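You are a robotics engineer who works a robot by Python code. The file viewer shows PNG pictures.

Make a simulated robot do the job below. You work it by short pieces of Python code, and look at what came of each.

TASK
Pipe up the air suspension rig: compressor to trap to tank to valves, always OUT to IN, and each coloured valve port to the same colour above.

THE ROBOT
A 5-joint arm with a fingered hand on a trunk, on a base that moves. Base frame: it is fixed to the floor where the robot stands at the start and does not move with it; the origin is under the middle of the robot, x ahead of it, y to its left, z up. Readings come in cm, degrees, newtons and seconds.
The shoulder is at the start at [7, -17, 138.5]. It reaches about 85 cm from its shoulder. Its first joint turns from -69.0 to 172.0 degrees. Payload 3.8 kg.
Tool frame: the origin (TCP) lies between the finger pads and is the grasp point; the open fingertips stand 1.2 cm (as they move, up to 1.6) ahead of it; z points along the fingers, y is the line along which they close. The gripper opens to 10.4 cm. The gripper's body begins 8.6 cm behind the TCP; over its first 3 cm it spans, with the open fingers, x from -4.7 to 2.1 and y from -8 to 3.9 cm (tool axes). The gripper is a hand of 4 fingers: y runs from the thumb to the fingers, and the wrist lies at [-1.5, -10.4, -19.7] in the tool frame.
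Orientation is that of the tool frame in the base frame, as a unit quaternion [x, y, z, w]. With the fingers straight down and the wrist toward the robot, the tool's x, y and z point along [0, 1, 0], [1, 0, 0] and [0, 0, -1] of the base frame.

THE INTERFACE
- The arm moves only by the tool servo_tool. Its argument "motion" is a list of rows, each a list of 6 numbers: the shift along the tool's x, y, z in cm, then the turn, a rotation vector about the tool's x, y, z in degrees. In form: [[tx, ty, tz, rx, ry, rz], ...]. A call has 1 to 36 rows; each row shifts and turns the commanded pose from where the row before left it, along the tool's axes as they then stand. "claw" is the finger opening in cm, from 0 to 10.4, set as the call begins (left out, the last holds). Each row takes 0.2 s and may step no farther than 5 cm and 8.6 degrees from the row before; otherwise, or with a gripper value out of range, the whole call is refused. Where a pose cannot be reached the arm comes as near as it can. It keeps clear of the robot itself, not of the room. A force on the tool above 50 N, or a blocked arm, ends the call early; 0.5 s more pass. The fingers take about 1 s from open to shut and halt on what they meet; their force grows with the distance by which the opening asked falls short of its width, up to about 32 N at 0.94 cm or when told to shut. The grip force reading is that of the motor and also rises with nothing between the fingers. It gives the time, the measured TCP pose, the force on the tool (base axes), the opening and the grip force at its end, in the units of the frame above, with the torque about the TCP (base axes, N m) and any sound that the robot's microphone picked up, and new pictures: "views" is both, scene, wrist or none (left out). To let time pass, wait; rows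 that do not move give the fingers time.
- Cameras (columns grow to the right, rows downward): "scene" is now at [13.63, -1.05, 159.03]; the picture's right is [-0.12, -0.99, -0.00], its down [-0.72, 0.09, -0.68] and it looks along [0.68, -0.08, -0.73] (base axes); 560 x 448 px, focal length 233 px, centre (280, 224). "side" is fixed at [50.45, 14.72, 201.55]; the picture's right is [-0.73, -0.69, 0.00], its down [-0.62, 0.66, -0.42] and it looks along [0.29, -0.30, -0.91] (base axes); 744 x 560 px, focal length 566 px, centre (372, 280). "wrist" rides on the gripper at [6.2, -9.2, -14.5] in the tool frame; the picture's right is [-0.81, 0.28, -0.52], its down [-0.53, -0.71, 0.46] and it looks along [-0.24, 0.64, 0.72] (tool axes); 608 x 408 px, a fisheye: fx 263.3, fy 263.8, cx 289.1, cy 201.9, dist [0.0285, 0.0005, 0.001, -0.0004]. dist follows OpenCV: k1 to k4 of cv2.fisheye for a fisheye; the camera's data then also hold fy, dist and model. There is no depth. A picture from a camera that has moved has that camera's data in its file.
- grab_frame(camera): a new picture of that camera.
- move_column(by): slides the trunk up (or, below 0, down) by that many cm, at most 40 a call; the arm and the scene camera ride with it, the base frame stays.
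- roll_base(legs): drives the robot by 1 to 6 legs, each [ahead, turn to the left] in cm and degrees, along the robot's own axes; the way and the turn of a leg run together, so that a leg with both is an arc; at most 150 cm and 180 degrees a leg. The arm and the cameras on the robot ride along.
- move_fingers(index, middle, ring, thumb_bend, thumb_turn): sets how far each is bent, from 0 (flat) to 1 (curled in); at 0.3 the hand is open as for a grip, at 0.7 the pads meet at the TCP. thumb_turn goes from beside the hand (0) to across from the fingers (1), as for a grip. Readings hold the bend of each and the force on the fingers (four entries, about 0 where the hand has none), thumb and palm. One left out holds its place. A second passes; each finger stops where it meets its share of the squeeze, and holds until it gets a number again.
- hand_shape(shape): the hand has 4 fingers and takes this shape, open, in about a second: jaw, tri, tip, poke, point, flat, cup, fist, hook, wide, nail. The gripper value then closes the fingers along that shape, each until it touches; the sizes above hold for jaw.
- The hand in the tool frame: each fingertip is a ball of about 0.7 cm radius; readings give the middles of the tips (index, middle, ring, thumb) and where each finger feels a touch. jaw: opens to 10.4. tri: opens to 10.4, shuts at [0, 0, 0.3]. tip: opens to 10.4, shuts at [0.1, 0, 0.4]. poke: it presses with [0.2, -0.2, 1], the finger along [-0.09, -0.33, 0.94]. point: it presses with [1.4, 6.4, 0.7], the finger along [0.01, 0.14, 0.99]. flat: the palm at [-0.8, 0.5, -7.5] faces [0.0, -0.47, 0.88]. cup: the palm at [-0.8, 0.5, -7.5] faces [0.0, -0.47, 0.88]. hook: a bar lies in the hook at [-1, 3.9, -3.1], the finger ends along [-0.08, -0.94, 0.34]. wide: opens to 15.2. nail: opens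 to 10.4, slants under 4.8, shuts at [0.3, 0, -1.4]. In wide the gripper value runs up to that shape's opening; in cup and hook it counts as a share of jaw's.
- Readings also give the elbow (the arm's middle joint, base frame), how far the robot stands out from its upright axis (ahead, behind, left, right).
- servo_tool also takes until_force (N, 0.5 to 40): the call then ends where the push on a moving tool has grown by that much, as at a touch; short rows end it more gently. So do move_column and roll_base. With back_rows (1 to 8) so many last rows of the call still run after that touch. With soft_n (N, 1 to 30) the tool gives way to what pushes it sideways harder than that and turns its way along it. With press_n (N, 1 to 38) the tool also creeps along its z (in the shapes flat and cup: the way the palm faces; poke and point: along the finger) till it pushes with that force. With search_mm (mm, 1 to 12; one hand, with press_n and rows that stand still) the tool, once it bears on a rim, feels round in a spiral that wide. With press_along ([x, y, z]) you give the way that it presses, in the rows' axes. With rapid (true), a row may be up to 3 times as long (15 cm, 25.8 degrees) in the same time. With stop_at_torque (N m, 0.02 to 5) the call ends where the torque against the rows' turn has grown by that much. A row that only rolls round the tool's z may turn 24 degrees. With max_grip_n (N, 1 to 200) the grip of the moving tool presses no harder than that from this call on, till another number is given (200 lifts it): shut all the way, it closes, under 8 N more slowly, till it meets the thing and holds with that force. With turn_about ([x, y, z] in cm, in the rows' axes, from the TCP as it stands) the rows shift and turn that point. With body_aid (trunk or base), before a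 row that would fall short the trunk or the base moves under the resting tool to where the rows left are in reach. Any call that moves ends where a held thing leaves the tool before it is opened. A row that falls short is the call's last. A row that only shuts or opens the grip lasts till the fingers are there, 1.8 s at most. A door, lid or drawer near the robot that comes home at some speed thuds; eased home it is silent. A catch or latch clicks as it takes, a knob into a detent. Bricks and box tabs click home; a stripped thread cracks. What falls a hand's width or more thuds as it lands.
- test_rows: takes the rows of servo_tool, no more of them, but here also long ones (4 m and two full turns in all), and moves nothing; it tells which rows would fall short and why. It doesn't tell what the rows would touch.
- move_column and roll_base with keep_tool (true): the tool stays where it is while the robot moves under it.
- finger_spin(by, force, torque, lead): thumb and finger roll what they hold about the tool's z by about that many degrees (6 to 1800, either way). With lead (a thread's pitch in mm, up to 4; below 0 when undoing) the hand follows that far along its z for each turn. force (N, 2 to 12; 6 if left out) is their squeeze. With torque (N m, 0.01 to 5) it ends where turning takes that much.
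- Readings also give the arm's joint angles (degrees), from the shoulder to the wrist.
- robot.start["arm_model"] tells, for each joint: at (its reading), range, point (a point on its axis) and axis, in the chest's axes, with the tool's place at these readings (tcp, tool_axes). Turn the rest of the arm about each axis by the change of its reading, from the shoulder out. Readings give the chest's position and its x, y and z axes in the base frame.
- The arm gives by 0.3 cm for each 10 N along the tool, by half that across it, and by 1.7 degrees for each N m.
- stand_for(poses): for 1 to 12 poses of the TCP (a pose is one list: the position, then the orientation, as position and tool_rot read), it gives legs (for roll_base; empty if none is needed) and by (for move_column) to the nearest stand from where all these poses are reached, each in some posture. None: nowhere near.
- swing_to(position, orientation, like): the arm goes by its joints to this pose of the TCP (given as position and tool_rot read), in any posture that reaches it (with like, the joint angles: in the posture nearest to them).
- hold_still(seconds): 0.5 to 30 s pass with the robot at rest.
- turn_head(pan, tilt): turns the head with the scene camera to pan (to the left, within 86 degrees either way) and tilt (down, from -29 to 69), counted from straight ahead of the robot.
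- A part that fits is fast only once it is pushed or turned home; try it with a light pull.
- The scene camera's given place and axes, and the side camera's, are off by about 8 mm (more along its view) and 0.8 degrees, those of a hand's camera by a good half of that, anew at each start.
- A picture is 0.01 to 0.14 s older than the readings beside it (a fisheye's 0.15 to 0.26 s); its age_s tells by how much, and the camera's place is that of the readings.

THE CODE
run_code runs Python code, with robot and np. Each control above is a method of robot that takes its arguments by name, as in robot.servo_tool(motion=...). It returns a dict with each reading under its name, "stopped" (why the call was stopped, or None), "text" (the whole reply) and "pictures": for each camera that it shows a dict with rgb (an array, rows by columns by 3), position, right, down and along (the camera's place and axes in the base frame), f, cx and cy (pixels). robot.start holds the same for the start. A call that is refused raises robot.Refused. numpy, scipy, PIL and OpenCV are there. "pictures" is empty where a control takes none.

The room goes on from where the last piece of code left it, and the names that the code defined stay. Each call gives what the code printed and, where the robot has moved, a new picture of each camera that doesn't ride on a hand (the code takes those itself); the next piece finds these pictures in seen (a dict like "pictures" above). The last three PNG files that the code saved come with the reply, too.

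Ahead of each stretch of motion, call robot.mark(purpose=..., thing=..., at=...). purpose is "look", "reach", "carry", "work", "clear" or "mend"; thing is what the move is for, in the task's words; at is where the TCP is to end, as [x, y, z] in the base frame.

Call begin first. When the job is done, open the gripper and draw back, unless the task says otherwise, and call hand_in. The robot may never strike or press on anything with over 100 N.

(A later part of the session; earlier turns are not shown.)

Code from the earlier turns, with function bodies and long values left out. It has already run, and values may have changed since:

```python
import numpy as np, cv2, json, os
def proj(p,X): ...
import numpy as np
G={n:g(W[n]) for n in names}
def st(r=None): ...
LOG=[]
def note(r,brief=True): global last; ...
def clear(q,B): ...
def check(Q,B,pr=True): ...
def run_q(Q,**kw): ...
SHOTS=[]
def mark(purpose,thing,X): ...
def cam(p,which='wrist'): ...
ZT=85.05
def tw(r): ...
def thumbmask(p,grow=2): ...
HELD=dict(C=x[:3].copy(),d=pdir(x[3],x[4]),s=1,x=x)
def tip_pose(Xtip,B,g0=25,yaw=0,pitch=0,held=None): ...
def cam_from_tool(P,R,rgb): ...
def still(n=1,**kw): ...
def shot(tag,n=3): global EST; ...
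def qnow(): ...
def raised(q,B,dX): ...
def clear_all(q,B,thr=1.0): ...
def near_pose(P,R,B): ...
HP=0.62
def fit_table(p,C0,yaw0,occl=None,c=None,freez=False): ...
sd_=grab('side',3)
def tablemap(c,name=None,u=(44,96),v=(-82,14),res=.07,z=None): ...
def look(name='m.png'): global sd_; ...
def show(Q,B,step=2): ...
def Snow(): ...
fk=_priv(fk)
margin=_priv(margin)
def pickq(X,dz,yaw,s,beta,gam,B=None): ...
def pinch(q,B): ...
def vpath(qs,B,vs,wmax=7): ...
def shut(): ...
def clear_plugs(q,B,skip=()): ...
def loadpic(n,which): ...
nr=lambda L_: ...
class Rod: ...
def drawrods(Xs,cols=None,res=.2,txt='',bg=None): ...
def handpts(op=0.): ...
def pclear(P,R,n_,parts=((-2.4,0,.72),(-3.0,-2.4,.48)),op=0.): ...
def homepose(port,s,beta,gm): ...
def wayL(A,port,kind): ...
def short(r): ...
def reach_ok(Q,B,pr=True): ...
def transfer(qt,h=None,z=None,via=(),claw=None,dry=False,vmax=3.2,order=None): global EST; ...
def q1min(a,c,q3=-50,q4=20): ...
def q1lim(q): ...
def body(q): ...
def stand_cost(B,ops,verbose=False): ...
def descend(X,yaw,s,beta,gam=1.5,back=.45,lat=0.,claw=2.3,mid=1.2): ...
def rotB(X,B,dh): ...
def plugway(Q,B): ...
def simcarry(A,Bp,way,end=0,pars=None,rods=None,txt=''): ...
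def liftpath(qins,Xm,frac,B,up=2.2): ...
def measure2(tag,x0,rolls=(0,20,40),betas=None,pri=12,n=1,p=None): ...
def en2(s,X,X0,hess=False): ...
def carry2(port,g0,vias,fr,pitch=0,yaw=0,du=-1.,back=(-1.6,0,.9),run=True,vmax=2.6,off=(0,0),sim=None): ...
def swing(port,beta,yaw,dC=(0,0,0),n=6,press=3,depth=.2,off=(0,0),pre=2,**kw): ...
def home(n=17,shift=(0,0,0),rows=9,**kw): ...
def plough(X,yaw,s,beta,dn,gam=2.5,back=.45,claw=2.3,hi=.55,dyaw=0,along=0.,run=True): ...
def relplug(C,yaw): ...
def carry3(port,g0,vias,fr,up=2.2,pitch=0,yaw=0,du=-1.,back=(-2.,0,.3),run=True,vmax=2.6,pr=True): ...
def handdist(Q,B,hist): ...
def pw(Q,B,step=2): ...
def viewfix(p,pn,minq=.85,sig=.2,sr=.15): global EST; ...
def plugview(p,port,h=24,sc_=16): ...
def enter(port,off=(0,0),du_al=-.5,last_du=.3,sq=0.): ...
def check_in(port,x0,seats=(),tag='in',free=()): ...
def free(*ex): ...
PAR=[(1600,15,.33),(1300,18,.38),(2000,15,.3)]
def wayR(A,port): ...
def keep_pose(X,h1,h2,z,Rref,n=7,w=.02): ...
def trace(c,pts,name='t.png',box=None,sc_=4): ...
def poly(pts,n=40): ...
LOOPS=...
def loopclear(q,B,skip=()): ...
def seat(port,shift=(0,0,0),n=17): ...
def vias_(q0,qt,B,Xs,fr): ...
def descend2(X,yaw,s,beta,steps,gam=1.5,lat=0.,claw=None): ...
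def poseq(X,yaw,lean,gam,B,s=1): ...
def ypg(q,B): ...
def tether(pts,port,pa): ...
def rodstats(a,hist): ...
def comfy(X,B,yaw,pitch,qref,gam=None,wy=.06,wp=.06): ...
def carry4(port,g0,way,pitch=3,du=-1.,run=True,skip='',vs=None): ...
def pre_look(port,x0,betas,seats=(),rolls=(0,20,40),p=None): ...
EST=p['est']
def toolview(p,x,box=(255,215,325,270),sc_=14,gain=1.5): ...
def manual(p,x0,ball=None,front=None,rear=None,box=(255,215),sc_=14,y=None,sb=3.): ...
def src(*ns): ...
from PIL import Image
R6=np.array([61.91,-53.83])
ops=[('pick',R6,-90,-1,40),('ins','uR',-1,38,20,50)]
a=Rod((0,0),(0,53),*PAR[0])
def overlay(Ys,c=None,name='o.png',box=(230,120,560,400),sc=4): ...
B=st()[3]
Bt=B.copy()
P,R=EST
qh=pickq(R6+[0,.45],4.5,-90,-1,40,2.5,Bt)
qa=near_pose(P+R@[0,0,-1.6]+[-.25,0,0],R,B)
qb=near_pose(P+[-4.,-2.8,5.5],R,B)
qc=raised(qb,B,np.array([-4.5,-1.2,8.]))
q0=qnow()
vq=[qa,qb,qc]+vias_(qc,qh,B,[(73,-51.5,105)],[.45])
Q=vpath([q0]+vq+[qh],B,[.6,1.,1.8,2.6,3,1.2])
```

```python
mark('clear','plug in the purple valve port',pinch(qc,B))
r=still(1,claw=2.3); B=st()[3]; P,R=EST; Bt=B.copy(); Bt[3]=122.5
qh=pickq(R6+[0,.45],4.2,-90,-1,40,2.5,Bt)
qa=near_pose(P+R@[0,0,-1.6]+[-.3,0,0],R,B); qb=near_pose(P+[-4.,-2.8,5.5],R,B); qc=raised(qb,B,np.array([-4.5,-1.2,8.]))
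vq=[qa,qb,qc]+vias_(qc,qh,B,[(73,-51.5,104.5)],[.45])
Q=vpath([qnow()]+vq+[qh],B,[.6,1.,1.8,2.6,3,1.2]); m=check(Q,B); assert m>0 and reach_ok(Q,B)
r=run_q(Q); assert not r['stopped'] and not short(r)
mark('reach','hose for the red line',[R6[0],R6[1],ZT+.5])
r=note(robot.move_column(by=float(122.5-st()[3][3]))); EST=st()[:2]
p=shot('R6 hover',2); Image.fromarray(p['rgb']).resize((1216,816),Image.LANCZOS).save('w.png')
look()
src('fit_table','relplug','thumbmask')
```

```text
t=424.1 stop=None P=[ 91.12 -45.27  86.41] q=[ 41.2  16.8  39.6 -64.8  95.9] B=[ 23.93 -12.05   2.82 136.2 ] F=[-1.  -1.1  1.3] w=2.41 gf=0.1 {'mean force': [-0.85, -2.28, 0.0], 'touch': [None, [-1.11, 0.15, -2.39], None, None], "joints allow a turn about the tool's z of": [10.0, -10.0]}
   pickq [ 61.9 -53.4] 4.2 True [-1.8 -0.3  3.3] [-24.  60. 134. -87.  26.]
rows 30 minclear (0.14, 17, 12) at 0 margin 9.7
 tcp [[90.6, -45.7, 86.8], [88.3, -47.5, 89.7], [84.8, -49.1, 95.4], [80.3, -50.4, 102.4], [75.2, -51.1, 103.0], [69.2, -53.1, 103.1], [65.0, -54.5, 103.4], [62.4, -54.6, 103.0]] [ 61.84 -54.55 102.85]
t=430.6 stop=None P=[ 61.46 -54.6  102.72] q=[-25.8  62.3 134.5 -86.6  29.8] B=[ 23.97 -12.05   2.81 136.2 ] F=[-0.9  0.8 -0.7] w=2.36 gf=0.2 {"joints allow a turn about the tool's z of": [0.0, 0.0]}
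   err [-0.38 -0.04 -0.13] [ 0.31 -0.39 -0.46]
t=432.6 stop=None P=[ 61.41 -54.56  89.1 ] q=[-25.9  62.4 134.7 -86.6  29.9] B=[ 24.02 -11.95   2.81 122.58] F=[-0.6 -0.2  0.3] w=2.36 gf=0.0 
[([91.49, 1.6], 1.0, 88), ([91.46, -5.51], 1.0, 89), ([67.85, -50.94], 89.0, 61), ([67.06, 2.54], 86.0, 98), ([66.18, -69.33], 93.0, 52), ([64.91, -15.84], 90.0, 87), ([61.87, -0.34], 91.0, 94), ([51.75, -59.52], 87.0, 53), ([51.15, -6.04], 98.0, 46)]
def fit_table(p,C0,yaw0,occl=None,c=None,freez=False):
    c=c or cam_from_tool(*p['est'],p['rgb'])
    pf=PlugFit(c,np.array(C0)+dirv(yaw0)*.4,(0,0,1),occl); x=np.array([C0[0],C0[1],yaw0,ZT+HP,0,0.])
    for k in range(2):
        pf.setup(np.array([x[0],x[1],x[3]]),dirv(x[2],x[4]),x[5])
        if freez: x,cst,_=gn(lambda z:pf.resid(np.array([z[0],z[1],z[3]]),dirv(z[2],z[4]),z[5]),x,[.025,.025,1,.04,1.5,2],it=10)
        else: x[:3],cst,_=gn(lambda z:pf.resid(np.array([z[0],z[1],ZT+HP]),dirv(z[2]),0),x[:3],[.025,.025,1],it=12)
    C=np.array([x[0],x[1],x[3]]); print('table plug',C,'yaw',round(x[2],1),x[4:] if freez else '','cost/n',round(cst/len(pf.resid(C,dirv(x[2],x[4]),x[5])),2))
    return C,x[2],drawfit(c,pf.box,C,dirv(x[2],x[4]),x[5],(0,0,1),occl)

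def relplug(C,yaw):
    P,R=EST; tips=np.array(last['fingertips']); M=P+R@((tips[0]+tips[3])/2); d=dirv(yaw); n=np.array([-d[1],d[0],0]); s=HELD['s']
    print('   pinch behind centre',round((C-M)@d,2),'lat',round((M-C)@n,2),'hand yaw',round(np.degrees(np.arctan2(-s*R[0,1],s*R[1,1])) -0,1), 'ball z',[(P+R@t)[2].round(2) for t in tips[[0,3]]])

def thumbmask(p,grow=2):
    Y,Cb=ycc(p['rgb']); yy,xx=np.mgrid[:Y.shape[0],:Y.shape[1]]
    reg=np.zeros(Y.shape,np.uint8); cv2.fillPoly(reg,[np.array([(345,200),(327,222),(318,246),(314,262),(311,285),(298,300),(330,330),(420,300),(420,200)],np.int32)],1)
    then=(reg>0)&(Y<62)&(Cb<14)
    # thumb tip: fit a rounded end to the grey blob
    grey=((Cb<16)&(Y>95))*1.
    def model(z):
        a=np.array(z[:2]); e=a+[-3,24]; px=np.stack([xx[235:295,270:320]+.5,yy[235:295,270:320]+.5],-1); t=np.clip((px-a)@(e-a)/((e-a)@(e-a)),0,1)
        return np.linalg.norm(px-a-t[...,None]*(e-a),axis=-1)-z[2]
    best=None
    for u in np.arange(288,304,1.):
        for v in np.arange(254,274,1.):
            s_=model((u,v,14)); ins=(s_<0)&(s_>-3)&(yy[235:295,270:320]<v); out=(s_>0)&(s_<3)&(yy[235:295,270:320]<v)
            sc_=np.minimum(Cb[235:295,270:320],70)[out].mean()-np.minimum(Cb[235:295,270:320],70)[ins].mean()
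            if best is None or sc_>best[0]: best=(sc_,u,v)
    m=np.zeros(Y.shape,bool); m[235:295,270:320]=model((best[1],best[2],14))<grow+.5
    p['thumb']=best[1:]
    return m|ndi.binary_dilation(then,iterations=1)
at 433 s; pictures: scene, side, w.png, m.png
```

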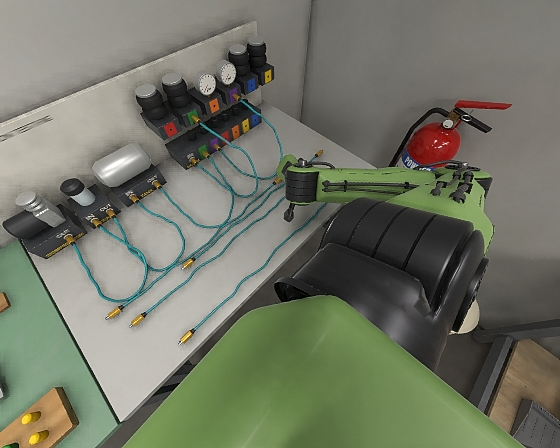

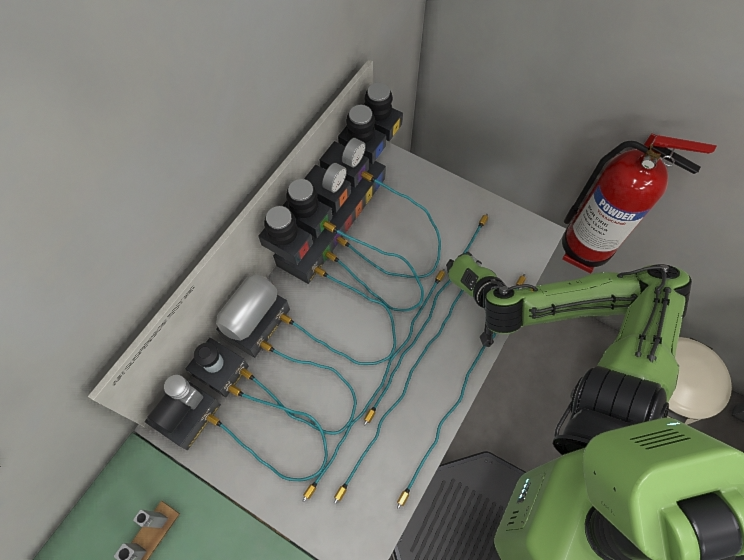

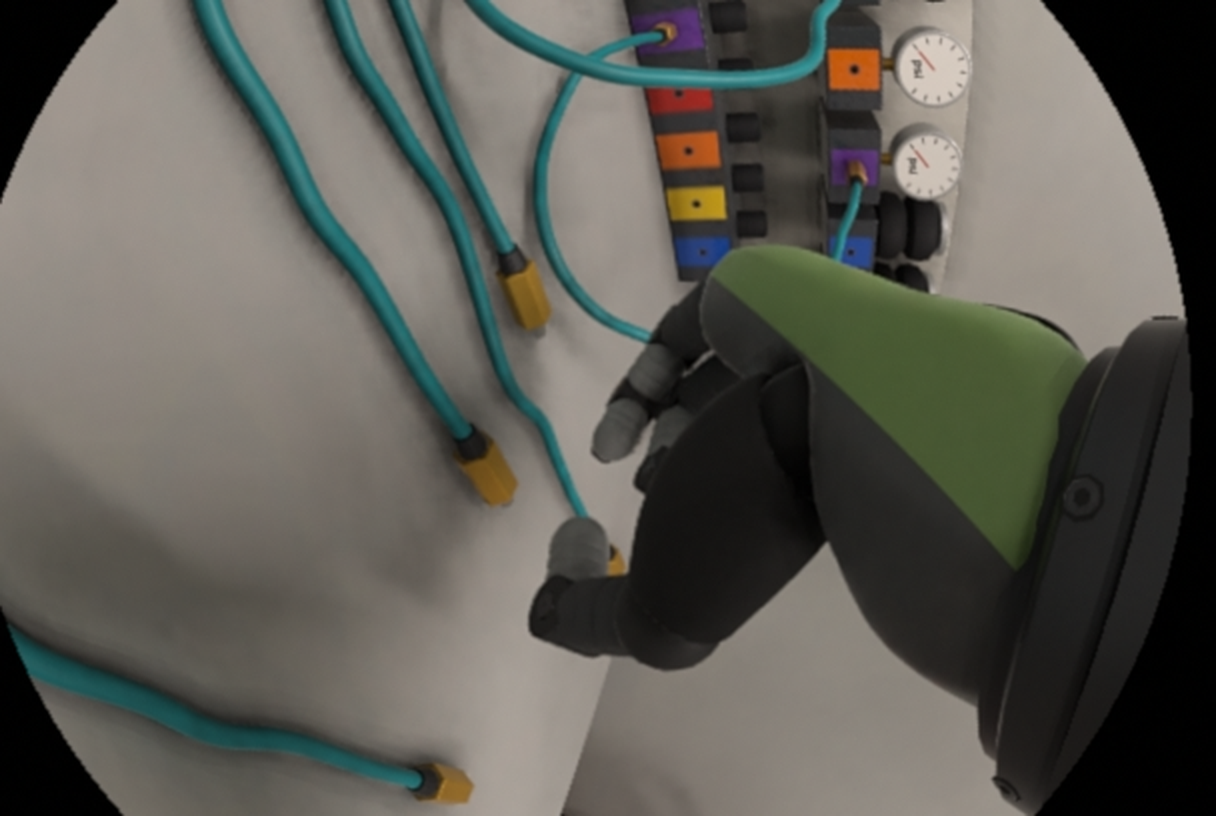

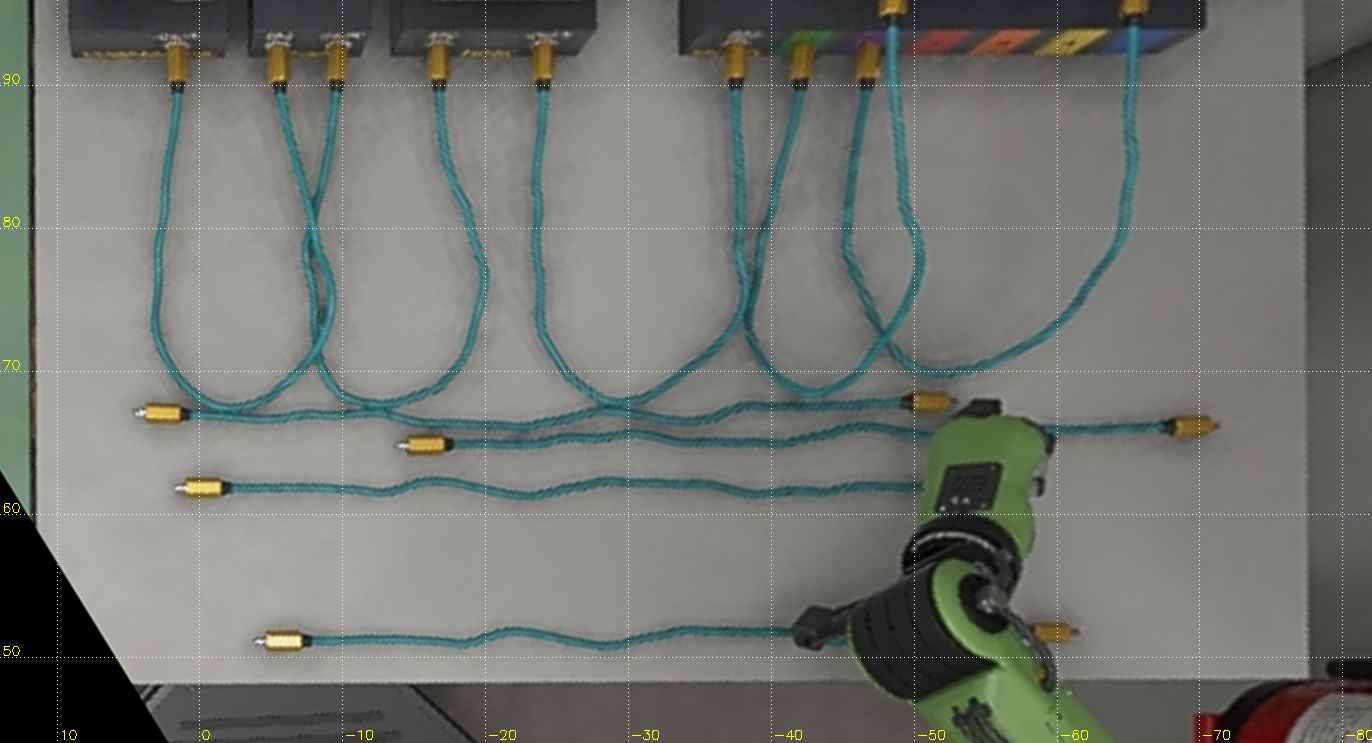

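```python
HELD['s']=-1
C,yw,img=fit_table(p,[R6[0],R6[1],ZT+HP],-90); relplug(C,yw); Image.fromarray(img).save('h.png')
C4,yw4,_=fit_table(p,[67.85,-50.94,ZT+HP],-91)
c=cam_from_tool(*p['est'],p['rgb']); I=tablemap(c,None,u=(54,74),v=(-64,-42),res=.03,z=ZT+.3); Image.fromarray(I).save('w.png')
Q=plough(C,yw,-1,43,-.9,run=False)
B=st()[3]; P_,R_=fk(Q[-1],B)[:2]; S_=handpts(.45); X_=P_+S_[:,:3]@R_.T; lo=X_[:,2]-S_[:,3]-ZT
print(np.c_[X_,S_[:,3],lo][lo<1.3].round(2))
```

```text
table plug [ 61.92 -53.9   85.67] yaw -90.3  cost/n 0.27
   pinch behind centre 0.45 lat -0.5 hand yaw 88.0 ball z [np.float64(89.84), np.float64(90.03)]
table plug [ 67.85 -50.95  85.67] yaw -89.3  cost/n 0.37
   pickq [ 61.8 -53.5] 1.7 True [ 0.7  0.2 -2. ] [-27.  60. 131. -80.  28.]
   pickq [ 61.7 -53.5] 0.63 True [ 0.9  0.3 -3.2] [-28.  60. 130. -78.  29.]
   pickq [ 61.1 -53.4] 0.55 True [ 0.7  0.4 -3.5] [-30.  61. 131. -78.  31.]
   pickq [ 60.6 -53.4] 0.4 True [ 0.5  0.5 -3.9] [-31.  63. 131. -78.  33.]
   pickq [ 60.7 -53.4] 0.15 True [ 0.6  0.5 -4.1] [-31.  62. 130. -77.  33.]
rows 9 minclear (0.25, 2, 0) at 8 margin 10.8
 tcp [[61.7, -54.6, 88.1], [61.8, -54.6, 87.2], [61.8, -54.6, 86.4], [61.8, -54.6, 85.8], [61.6, -54.6, 85.5], [61.2, -54.6, 85.4], [60.8, -54.6, 85.4], [60.6, -54.5, 85.2], [60.7, -54.5, 85.0]] [ 60.7  -54.54  85.01]
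[[ 65.59 -51.87  87.24   0.95   1.24]
 [ 64.11 -53.2   86.08   0.8    0.23]
 [ 56.66 -53.07  86.84   0.95   0.84]
 [ 62.13 -53.38  85.81   0.65   0.11]
 [ 62.63 -53.34  85.87   0.69   0.14]
 [ 63.12 -53.29  85.94   0.73   0.17]
 [ 63.62 -53.25  86.01   0.76   0.2 ]
 [ 64.11 -53.2   86.08   0.8    0.23]
 [ 64.48 -52.87  86.37   0.84   0.48]
 [ 64.85 -52.53  86.66   0.88   0.74]
 [ 65.22 -52.2   86.95   0.91   0.99]
 [ 65.59 -51.87  87.24   0.95   1.24]
 [ 59.14 -53.22  85.94   0.65   0.24]
 [ 58.52 -53.18  86.17   0.72   0.39]
 [ 57.9  -53.14  86.39   0.8    0.54]
 [ 57.28 -53.1   86.62   0.88   0.69]
 [ 56.66 -53.07  86.84   0.95   0.84]]
at 433 s; pictures: scene, side, h.png, w.png
```

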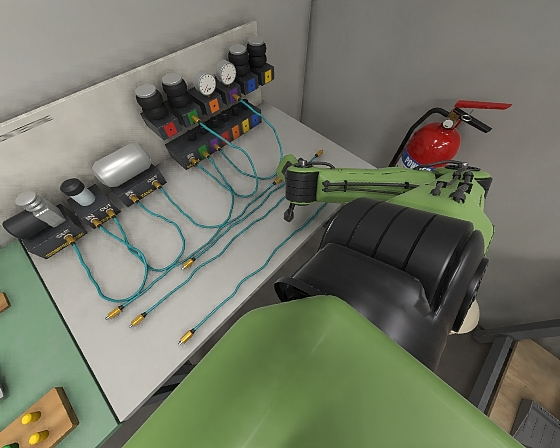

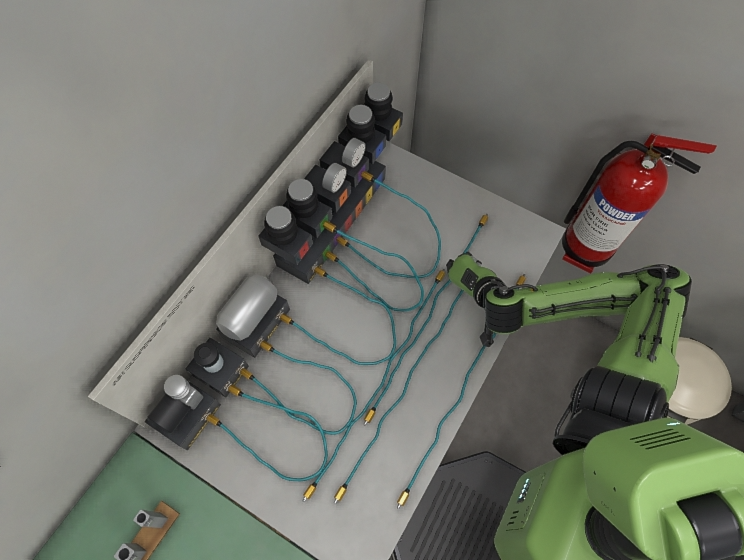

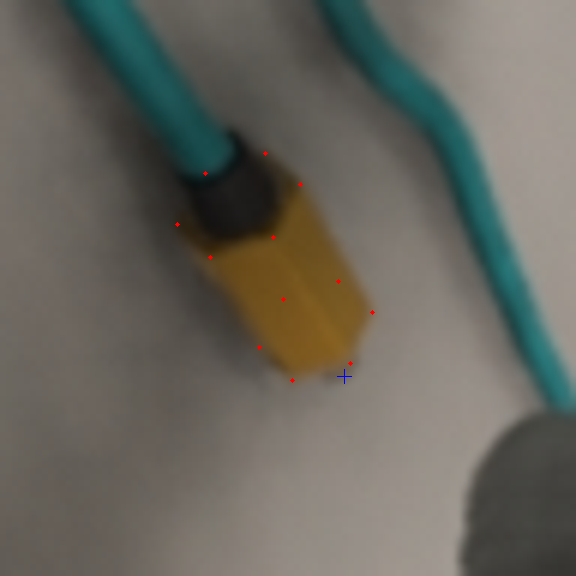

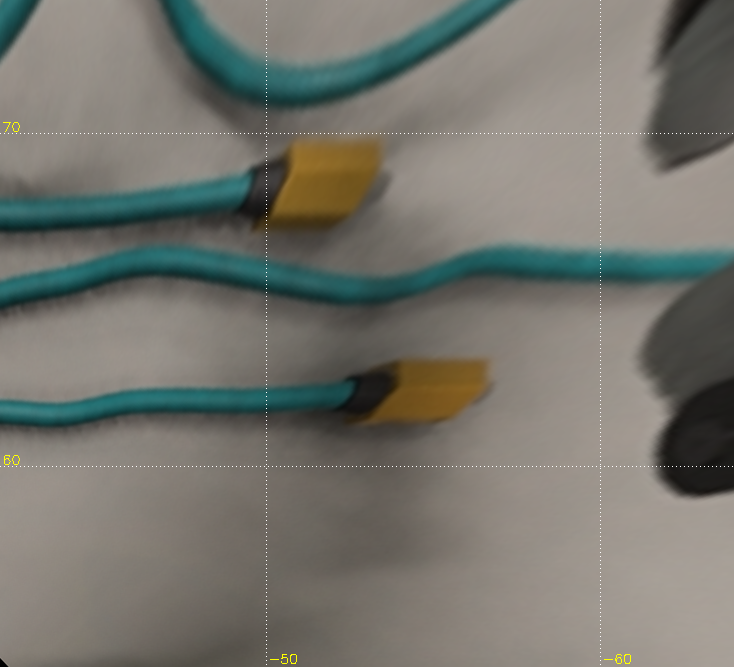

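```python
mark('reach','hose for the red line',[C[0]-1.2,C[1]-.6,ZT])
r=plough(C,yw,-1,44,-.9)
p=shot('R6 landed',1); C2,yw2,img=fit_table(p,C-[.9,0,0],yw,occl=thumbmask(p)); relplug(C2,yw2); Image.fromarray(img).save('h.png')
```

```text
pickq [ 61.8 -53.5] 1.7 True [ 0.9  0.3 -2.9] [-27.  61. 131. -80.  28.]
   pickq [ 61.7 -53.5] 0.63 True [ 1.2  0.4 -4.1] [-28.  60. 130. -78.  29.]
   pickq [ 61.1 -53.4] 0.55 True [ 0.9  0.5 -4.4] [-30.  61. 131. -78.  31.]
   pickq [ 60.6 -53.4] 0.4 True [ 0.6  0.6 -4.8] [-31.  62. 131. -78.  33.]
   pickq [ 60.7 -53.4] 0.15 True [ 0.7  0.6 -5. ] [-31.  62. 130. -77.  32.]
rows 9 minclear (0.24, 2, 0) at 8 margin 10.8
 tcp [[61.7, -54.6, 88.1], [61.8, -54.6, 87.2], [61.8, -54.6, 86.4], [61.8, -54.6, 85.8], [61.6, -54.6, 85.5], [61.2, -54.6, 85.4], [60.8, -54.6, 85.4], [60.6, -54.5, 85.2], [60.7, -54.5, 85.0]] [ 60.7  -54.55  85.01]
t=435.6 stop=None P=[ 60.73 -54.58  84.98] q=[-30.1  60.9 130.3 -77.3  31.3] B=[ 24.05 -11.97   2.81 122.58] F=[-0.3 -0.1  0.1] w=2.36 gf=0.1 {"joints allow a turn about the tool's z of": [0.0, 0.0]}
   err [ 0.03 -0.03 -0.03] [ 0.1   0.02 -0.08]
t=436.4 stop=None P=[ 60.7  -54.51  84.9 ] q=[-30.   60.8 130.1 -77.1  31.2] B=[ 24.01 -11.96   2.8  122.58] F=[ 0.5 -1.   4.2] w=2.38 gf=0.1 {'mean force': [0.24, -0.68, 2.09], 'touch': [[0.57, 1.5, -0.69], None, None, None], "joints allow a turn about the tool's z of": [0.0, 0.0]}
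   touch w [array([ 62.21, -53.63,  84.99]), None, None, None] balls [array([ 62.65, -53.47,  85.71]), array([ 58.79, -53.43,  85.99])] ff [3.8, 0.0, 0.1, 0.1, 0.1, 0.1]
   torque [ 0.03 -0.05 -0.04]
table plug [ 61.18 -53.75  85.67] yaw -94.6  cost/n 0.24
   pinch behind centre 0.27 lat -0.47 hand yaw 90.3 ball z [np.float64(85.71), np.float64(85.99)]
at 436 s; pictures: scene, side, h.png
```

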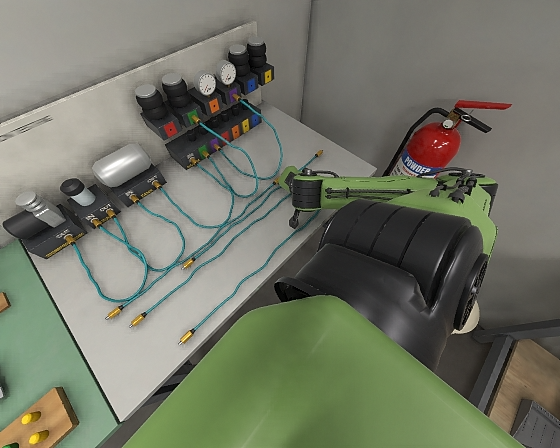

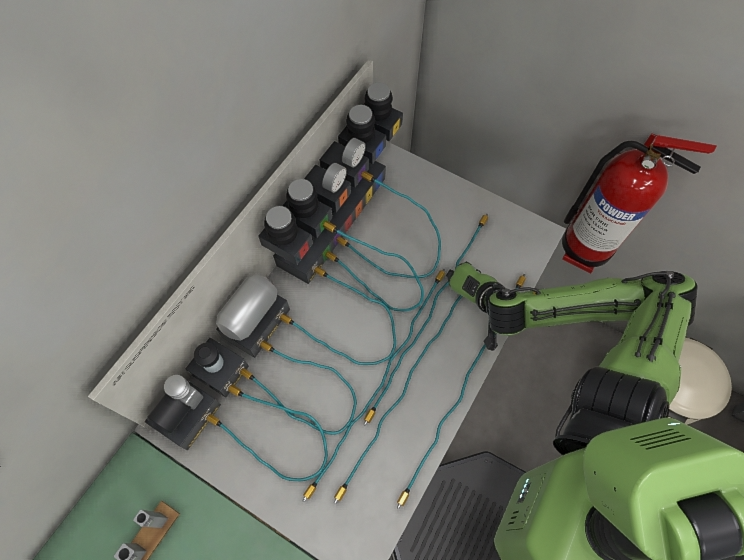

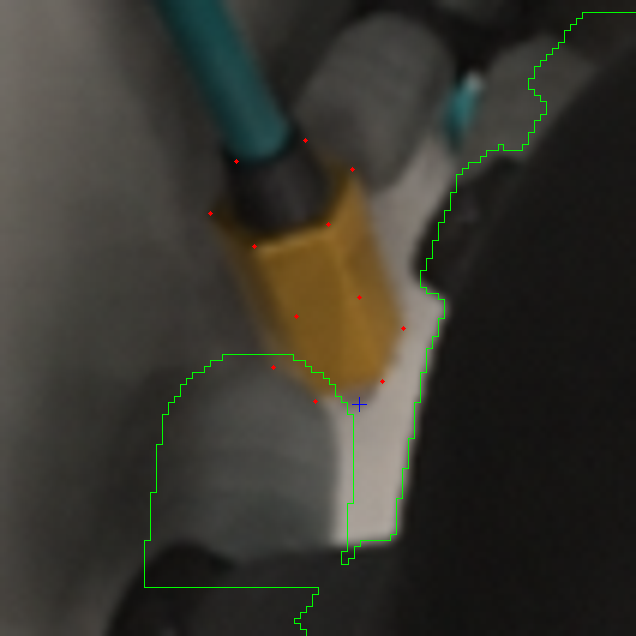

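```python
r=shut()
x0=np.array([-.2,-.1,-.9,40,0,0.])
x,img,p=measure2('R6 held',x0,rolls=(0,20,40),betas=(38,)); Image.fromarray(img).save('h.png')
Q=carry3('uR',48,[(64,-52,97),(72,-45,104),(83,-37.5,103.3)],[.15,.42,.72],du=-1.2,run=False)
B=st()[3]; print([loopclear(q,B)[:2] for q in Q[::2]])
rs,I=simcarry((61.87,-.34),(60.9,-53.75),pw(Q,B),end=1,txt='R6->uR'); Image.fromarray(I).save('o.png')
```

```text
t=439.3 stop=None P=[ 60.81 -54.41  84.95] q=[-30.   60.8 130.2 -77.2  31.3] B=[ 24.05 -11.93   2.81 122.56] F=[-0.7  1.1  4.1] w=0.83 gf=31.6 {'mean force': [0.46, -0.89, 4.49], 'touch': [[0.06, 0.59, -0.85], None, None, [0.16, -0.8, -0.93]], "joints allow a turn about the tool's z of": [0.0, 0.0]}
   touch w [array([ 61.42, -53.82,  85.54]), None, None, array([ 60.04, -53.71,  85.62])] balls [array([ 61.81, -53.22,  85.77]), array([ 59.55, -53.23,  85.97])] ff [28.4, 0.1, 0.1, 0.0, 24.9, 0.0]
    R6 held 0.32 [ 0.03 -0.06 -1.03 37.63  1.24 17.52] tip [-1.7  -0.02  0.31]
    R6 held 0.32 [ 0.06 -0.09 -1.07 37.71  1.37 17.97] tip [-1.68 -0.04  0.27]
    R6 held 0.32 [ 0.05 -0.08 -1.05 37.63  1.16 76.81] tip [-1.69 -0.03  0.29]
   tip [ 60.87 -55.92  85.79] S [ 60.86 -55.67  85.79] dir [ 0.03 -1.    0.02] tmid [ 0.11 -0.11 -0.89]
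   gam 48.0 lean 37.6 [  42.    6.   95. -107. -115.] [] (5.15, 'uG', [0.2, -3.8, -2.2])
[ 60.9 -56.   86.5] yaw -88 pitch 2 gam 3 [-31.  63. 131. -78.  33.] (0.88, 2, 0)
[ 60.9 -55.9  89.9] yaw -89 pitch 6 gam 2 [-28.  65. 136. -86.  32.] (4.13, 2, 0)
[ 63.  -55.4  95.4] yaw -89 pitch 12 gam 6 [ -12.   55.  138. -101.    9.] (9.03, 2, 0)
[ 66.3 -52.8 100.1] yaw -83 pitch 13 gam 14 [   8.   42.  137. -115.  -18.] (8.59, 19, 0)
[ 71.7 -48.4 103.6] yaw -69 pitch 7 gam 22 [  27.   29.  130. -124.  -43.] (5.2, 19, 0)
[ 78.4 -44.  104.7] yaw -53 pitch 3 gam 27 [  37.   19.  119. -123.  -61.] (6.52, 19, 0)
[ 84.6 -39.6 103.4] yaw -37 pitch 0 gam 32 [  42.   11.  106. -117.  -77.] (5.96, 7, 11)
[ 87.2 -36.4 101.5] yaw -19 pitch 0 gam 39 [  41.    7.  102. -113.  -94.] (3.95, 7, 11)
[ 89.6 -34.8 100.1] yaw -4 pitch 0 gam 46 [  41.    6.   98. -109. -110.] (3.08, 7, 11)
[ 91.  -34.7 100. ] yaw 0 pitch 0 gam 48 [  42.    6.   95. -107. -115.] (2.14, 8, 11)
   TEST would fall short: row 11, 12, 13 (row 11: joint 4 at its end (1 is at the shoulder); short by 1.7 cm and 3.0 degrees; another posture of the arm reaches the last pose; with body_aid the robot looks for a place from which the rows are in reach)
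fingertips at the last pose, as now bent (base frame): [[93.4, -15.2, 99.1], [91.3, -13.2, 102.9], [91.8, -12.0, 104.1], [93.7, -16.6, 100.9]]
   rows 27 (1.72, 2, 0) (5.14, 'uG', [0.2, -3.8, -2.2]) margin -9.6 False
[(3.2, 'P'), (3.9, 'P'), (4.8, 'P'), (5.0, 'G'), (4.5, 'G'), (4.1, 'G'), (4.7, 'G'), (4.8, 'G'), (5.1, 'G'), (5.6, 'G'), (5.5, 'G'), (5.6, 'G'), (5.3, 'G'), (5.2, 'G')]
   R6->uR [([61.1, -1.2, 85.4], 93), ([61.6, -1.5, 85.4], 89), ([60.4, -0.5, 85.4], 99)]
at 439 s; pictures: scene, side, h.png, o.png
```

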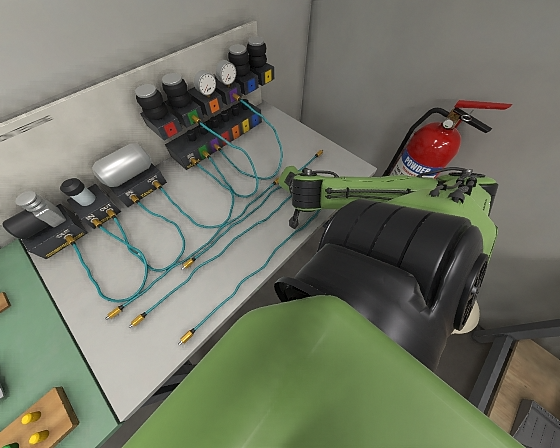

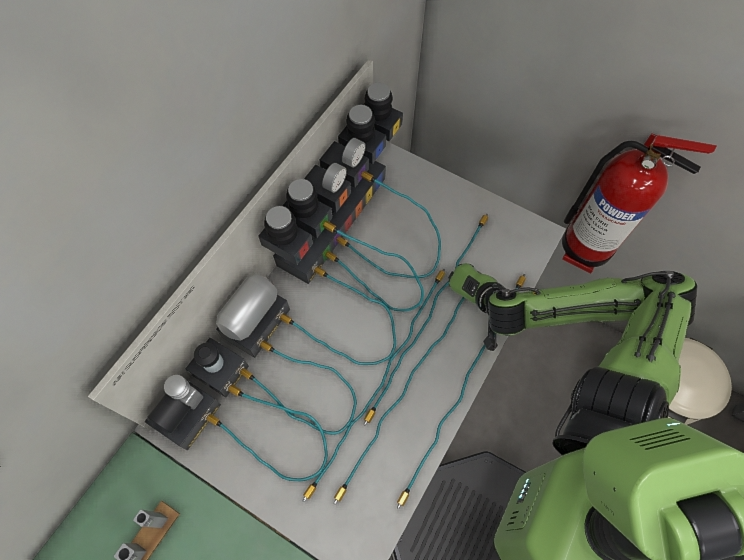

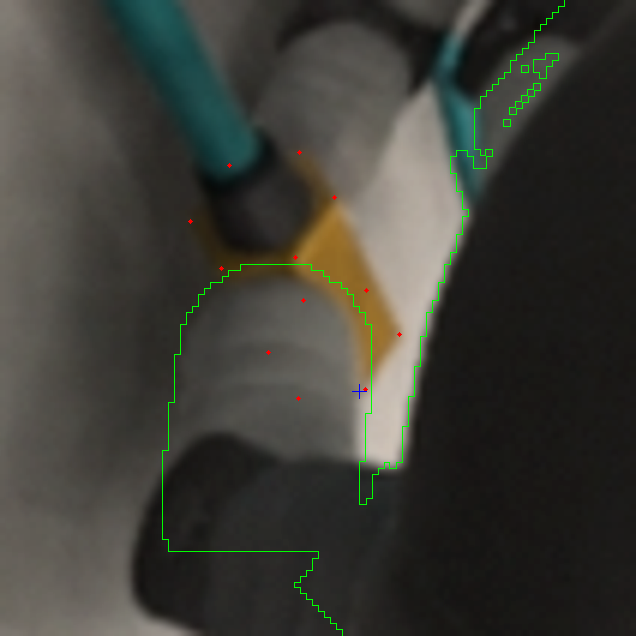

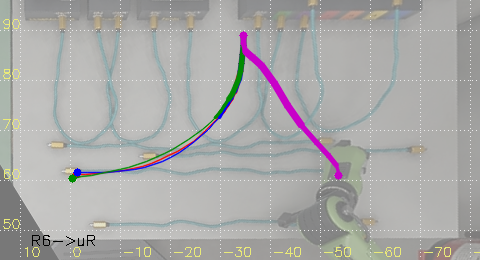

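```python
def carry5(port,g0,way,pitch=0,du=-1.2,up=2.2,back=(-2.2,0,.3),run=True,skip='',vmax=2.6,pv=0,pr=True):
    B=st()[3]; q0=qnow(); o=tip_pose(G[port]+[du,0,0],B,g0,0,pitch); oe=tip_pose(G[port]+[1,0,0],B,o['gam'],0,pitch)
    print('   gam',round(o['gam'],1),'lean',round(np.degrees(np.arcsin(o['R'][0,2])),1),o['q'].round(0),'home',oe['q'].round(0),clear_all(oe['q'],B,1.),clear_plugs(oe['q'],B))
    vq=([raised(q0,B,np.array([0,0,up]))] if up else [])+[comfy(X_,B,y_,pv,q0+(o['q']-q0)*f) for X_,y_,f in way]+[raised(o['q'],B,np.array(back))]
    Q=vpath([q0]+vq+[o['q']],B,([.6,1.3] if up else [.9])+[vmax]*len(way)+[1.3,.5],wmax=6.5)
    if pr: show(Q,B,3)
    m=min(clear(q,B) for q in Q[1:]); mp=min((clear_plugs(q,B) for q in Q),key=lambda a:a[0]); ok=reach_ok(Q,B)
    print('   rows',len(Q),m,mp,'margin',round(min(margin(q) for q in Q),1),ok,'loops',[(loopclear(q,B,skip=skip)[:2]) for q in Q[::-2][::-1]])
    if not run: return Q
    assert m[0]>.3 and mp[0]>0 and ok
    r=run_q(Q+[Q[-1]]); tw(r); return r
way=[((65,-51.5,95),-82,.15),((73,-44.5,101.5),-58,.42),((83,-37.3,101.8),-25,.75)]
Q=carry5('uR',48,way,run=False)
rs,I=simcarry((61.87,-.34),(60.9,-53.75),pw(Q,B),end=1,txt='R6->uR'); Image.fromarray(I).save('o.png')
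```

```text
gam 48.0 lean 37.6 [  42.    6.   95. -107. -115.] home [  45.    6.   88. -103. -115.] [(2, 11, 0.8), (4, 11, 0.86), (5, 11, 0.98), (7, 11, 0.91), (8, 11, -0.03)] (4.75, 'uG', [0.2, -3.8, -2.2])
[ 60.9 -55.9  86.5] yaw -88 pitch 2 gam 3 [-31.  63. 131. -78.  34.] (0.89, 2, 0)
[ 60.8 -56.8  89.6] yaw -91 pitch 6 gam 3 [-27.  63. 134. -87.  31.] (3.75, 2, 0)
[ 63.4 -55.5  93.9] yaw -90 pitch 11 gam 9 [  -8.   50.  134. -103.    4.] (7.54, 2, 0)
[ 68.8 -51.3  97.6] yaw -79 pitch 10 gam 10 [   6.   39.  134. -105.  -18.] (8.1, 19, 0)
[ 74.  -46.9 101.9] yaw -64 pitch 13 gam 10 [  16.   29.  134. -105.  -38.] (3.84, 19, 0)
[ 80.1 -42.4 103. ] yaw -46 pitch 14 gam 20 [  26.   18.  125. -105.  -63.] (2.87, 19, 0)
[ 85.  -38.8 102.1] yaw -28 pitch 11 gam 31 [  33.   11.  114. -105.  -84.] (4.06, 19, 0)
[ 87.2 -36.3 101.6] yaw -10 pitch 7 gam 42 [  36.    8.  108. -108. -103.] (4.73, 7, 11)
[ 89.5 -34.6 100.1] yaw 0 pitch 0 gam 48 [  41.    6.   98. -109. -115.] (3.47, 7, 11)
[ 91.  -34.7 100. ] yaw 0 pitch 0 gam 48 [  42.    6.   95. -107. -115.] (2.14, 8, 11)
   rows 27 (1.73, 2, 0) (4.97, 'uG', [0.3, -1.3, -1.5]) margin 4.9 True loops [(3.2, 'P'), (3.8, 'P'), (3.9, 'P'), (4.0, 'G'), (1.5, 'G'), (1.4, 'G'), (2.9, 'G'), (4.1, 'G'), (4.4, 'G'), (4.6, 'G'), (5.1, 'G'), (5.5, 'G'), (5.5, 'G'), (5.2, 'G')]
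   R6->uR [([60.8, 0.1, 85.4], 99), ([61.4, -0.5, 85.4], 93), ([60.1, 0.6, 85.4], 105)]
at 439 s; pictures: scene, side, o.png
```

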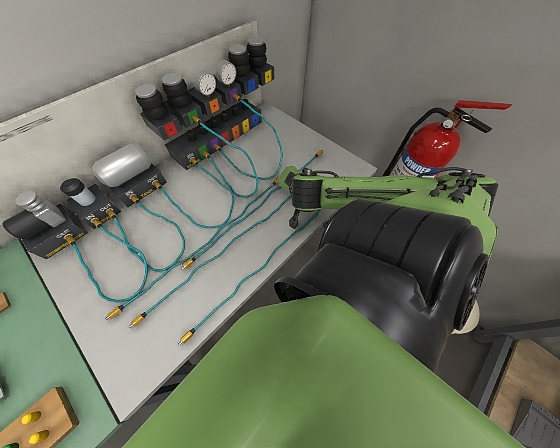

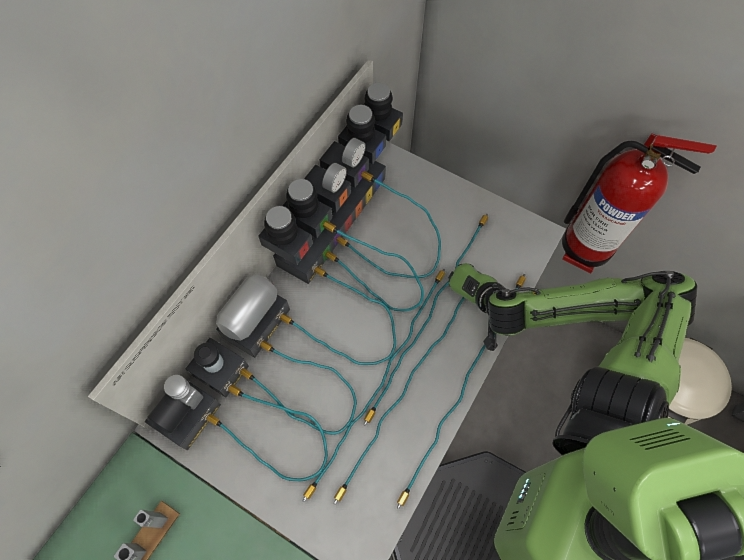

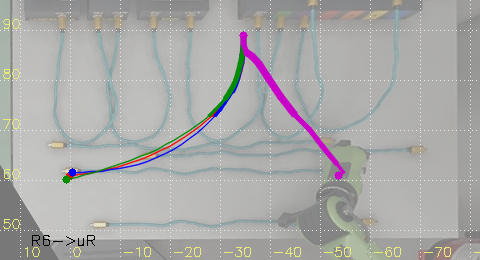

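```python
for i in (163,176):
    rr=LOG[i]; P_,R_,q_,B_=st(rr); print(i,rr['finger forces'],'lean',np.degrees(np.arcsin(R_[0,2])).round(1),clear_all(q_,B_,.9),rr['touch'])
way=[((65,-52,95),-82,.15),((73,-45,102.3),-58,.42),((83,-37.3,102),-25,.75)]
mark('carry','hose to the red upper port',G['uR']-[3,0,0])
r=carry5('uR',48,way,pitch=1,pr=False)
x,p=pre_look('uR',x,betas=(33,38),seats=['uG'],rolls=(18,))
```

```text
163 [29.1, 0.0, 0.0, 0.0, 31.8, 0.0] lean 38.2 [(7, 11, -0.01), (8, 11, 0.44)] [[0.05, 0.56, -1.07], None, None, [0.23, -0.81, -1.0]]
176 [31.0, 0.0, 0.8, 0.0, 31.3, 0.1] lean 42.1 [(7, 11, -0.15), (8, 11, 0.39)] [[0.09, 0.51, -1.01], None, [-3.54, 1.7, -3.12], [0.23, -0.85, -0.97]]
   gam 48.0 lean 38.3 [  41.    6.   95. -106. -115.] home [  44.    6.   89. -103. -115.] [(2, 11, 0.77), (4, 11, 0.85), (7, 11, 0.91), (8, 11, 0.0)] (4.73, 'uG', [0.2, -3.8, -2.2])
   rows 27 (1.73, 2, 0) (5.05, 'uG', [0.3, -1.3, -1.5]) margin 5.7 True loops [(3.2, 'P'), (3.8, 'P'), (3.8, 'P'), (4.1, 'G'), (1.9, 'G'), (1.8, 'G'), (3.5, 'G'), (4.4, 'G'), (4.4, 'G'), (4.7, 'G'), (5.2, 'G'), (5.6, 'G'), (5.4, 'G'), (5.1, 'G')]
t=445.5 stop=None P=[ 89.42 -35.42  99.31] q=[  41.3    5.9   95.5 -106.  -115. ] B=[ 24.05 -11.96   2.81 122.58] F=[ 0.2  0.9 -0.2] w=0.78 gf=14.2 {'touch': [[0.36, 0.57, -1.42], None, None, [0.23, -0.68, -1.2]], "joints allow a turn about the tool's z of": [0.0, 0.0]}
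   err [-0.1  -0.21 -0.07] [-0.04  0.2  -0.02]
   touch w [array([ 88.28, -34.35,  99.46]), None, None, array([ 88.48, -35.26, 100.33])] balls [array([ 88.29, -34.09,  99.15]), array([ 88.1 , -35.5 , 100.99])] ff [12.3, 0.0, 0.0, 0.0, 12.1, 0.0]
    uR pre 1.15 [-0.06 -0.04 -1.1  31.53 -3.33 22.72] tip [-1.93 -0.17  0.04]
    uR pre 1.16 [-0.08 -0.03 -1.08 31.32 -3.75 22.46] tip [-1.95 -0.18  0.06]
   tip [ 90.95 -34.59 100.28] S [ 90.71 -34.6  100.25] dir [0.99 0.03 0.15] tmid [ 0.29 -0.06 -1.31]
   seat uG [-0.11  0.04 -0.2 ] roll 30 cost 1.97
   seatfix [ 0.09 -0.03  0.16]
   hold [-0.05 -0.06 -1.13 31.53 -3.33 22.72] tip-port [-1.23  0.02  0.49] S [-1.48  0.02  0.45] dir [0.99 0.03 0.15]
at 445 s; pictures: scene, side, h.png, w.png, s.png
```

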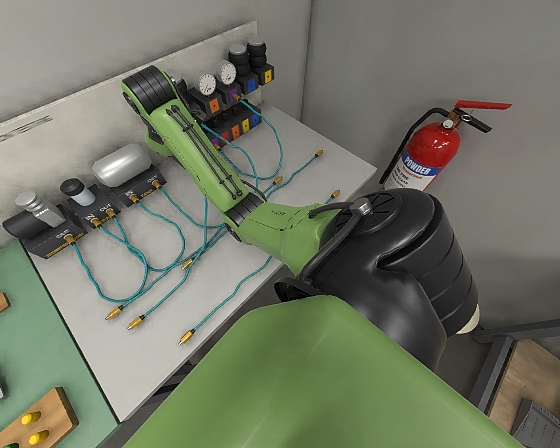

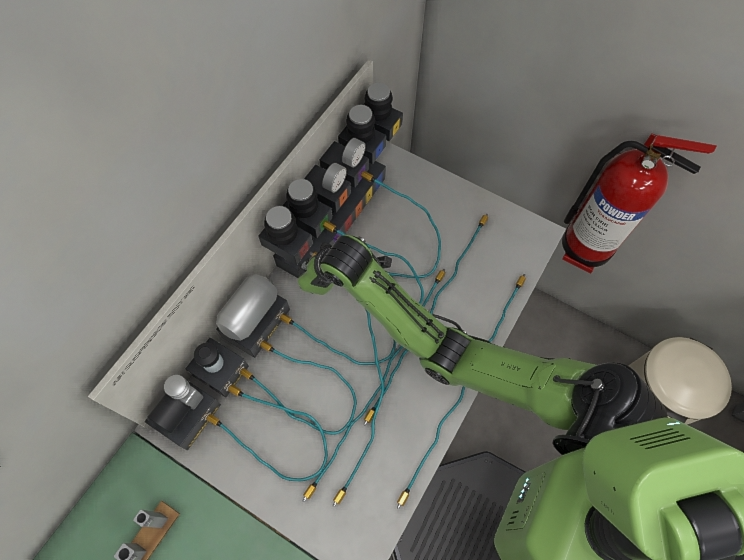

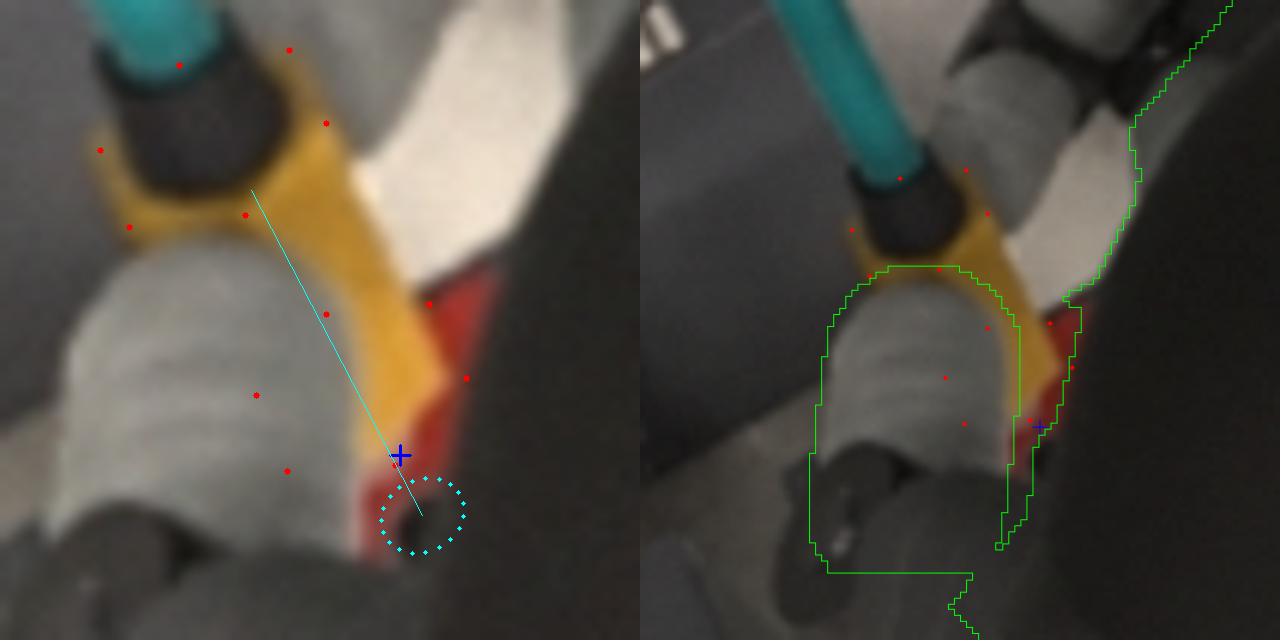

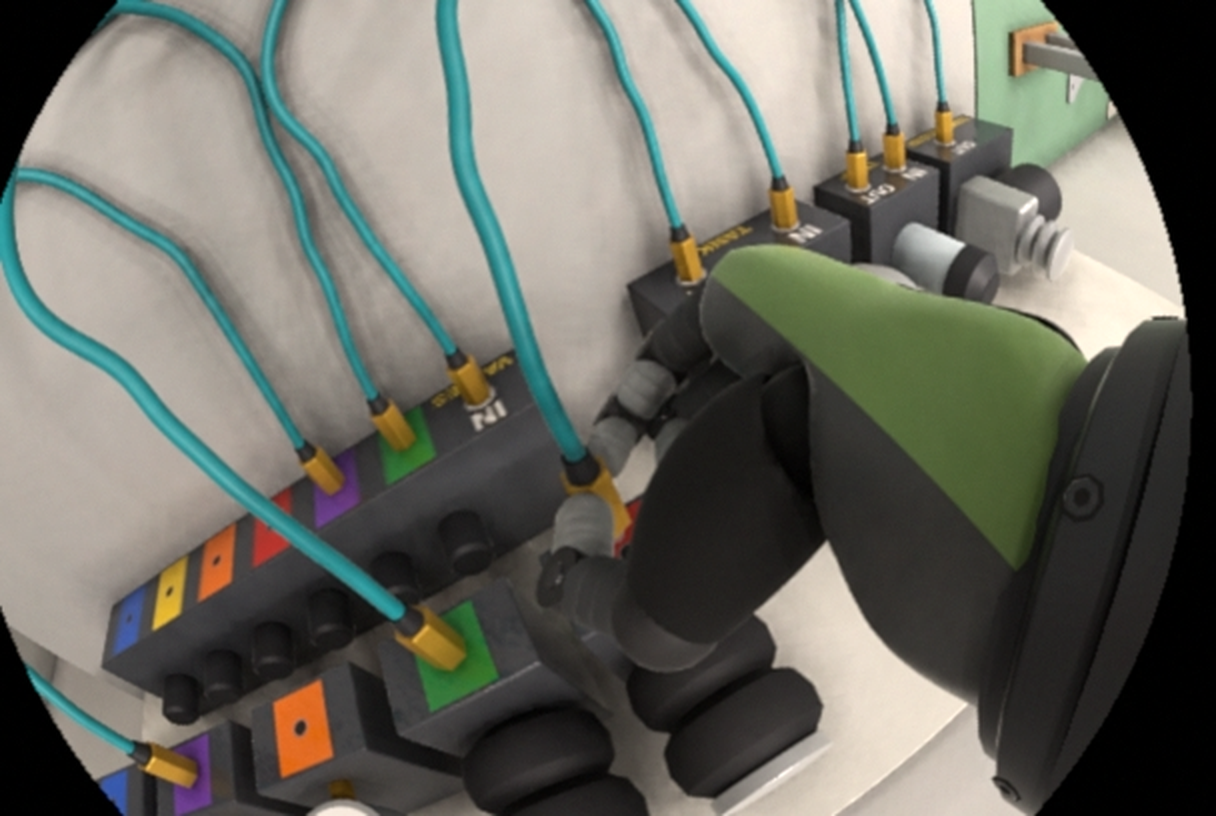

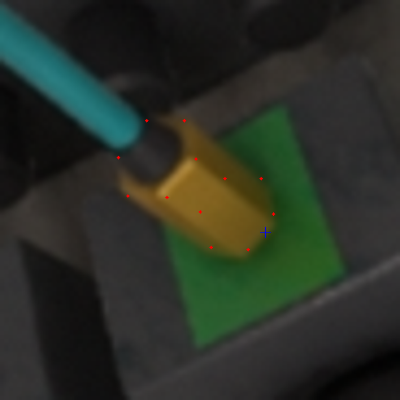

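```python
EST=p['est']; viewfix(p,['uO','lO','lY','lB']); print(EST[0],st()[0])
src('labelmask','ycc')
x,img,p=measure2('uR pre',x,rolls=(18,),betas=(31,36,41),p=p,pri=4)
print('S',Snow()-G['uR'])
Image.fromarray(np.hstack([plugview(p,'uR',h=32,sc_=10),cv2.resize(img,(640,640))])).save('h.png')
p0=[s_ for s_ in SHOTS if s_['tag']=='R6 held'][-1]
box=(265,215,335,285); Image.fromarray(np.hstack([toolview(p0,[0.03,-0.06,-1.03,37.63,1.24,17.52],box,10),toolview(p,x,box,10,1.2)])).save('t.png')
```

```text
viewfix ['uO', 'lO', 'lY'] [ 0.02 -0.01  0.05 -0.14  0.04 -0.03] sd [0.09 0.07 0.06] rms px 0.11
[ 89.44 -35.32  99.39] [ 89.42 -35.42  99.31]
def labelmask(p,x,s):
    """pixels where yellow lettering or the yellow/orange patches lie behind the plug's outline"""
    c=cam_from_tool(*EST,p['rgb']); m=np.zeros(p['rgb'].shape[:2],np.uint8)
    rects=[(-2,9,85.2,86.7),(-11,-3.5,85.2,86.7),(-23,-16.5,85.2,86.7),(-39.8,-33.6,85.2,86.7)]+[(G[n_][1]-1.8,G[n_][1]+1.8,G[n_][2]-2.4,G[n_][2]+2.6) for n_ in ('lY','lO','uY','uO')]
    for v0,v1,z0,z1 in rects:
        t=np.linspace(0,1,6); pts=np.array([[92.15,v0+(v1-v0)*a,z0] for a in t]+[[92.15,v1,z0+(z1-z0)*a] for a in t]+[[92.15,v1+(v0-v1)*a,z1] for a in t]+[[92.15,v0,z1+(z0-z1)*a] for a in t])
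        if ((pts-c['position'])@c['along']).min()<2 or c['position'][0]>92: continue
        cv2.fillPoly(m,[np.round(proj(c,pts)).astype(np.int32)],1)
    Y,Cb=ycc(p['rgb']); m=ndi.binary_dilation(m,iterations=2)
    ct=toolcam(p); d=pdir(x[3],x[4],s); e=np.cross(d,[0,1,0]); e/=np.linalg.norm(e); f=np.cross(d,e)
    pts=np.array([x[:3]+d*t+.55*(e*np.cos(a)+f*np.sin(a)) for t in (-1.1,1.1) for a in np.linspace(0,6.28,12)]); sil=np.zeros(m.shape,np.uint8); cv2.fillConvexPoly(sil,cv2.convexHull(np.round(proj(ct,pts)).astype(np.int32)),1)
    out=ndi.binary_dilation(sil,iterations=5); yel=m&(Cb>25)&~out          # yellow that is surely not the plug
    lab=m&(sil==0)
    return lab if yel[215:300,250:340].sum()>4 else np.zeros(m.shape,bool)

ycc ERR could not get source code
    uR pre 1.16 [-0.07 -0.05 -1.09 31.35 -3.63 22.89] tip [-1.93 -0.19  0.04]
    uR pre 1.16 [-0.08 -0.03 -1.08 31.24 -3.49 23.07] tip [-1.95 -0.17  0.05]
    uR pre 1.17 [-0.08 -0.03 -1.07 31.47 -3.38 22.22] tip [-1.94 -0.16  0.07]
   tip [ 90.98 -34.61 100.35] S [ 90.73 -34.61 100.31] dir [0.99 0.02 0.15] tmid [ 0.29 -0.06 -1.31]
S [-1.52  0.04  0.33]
at 445 s; pictures: h.png, t.png
```

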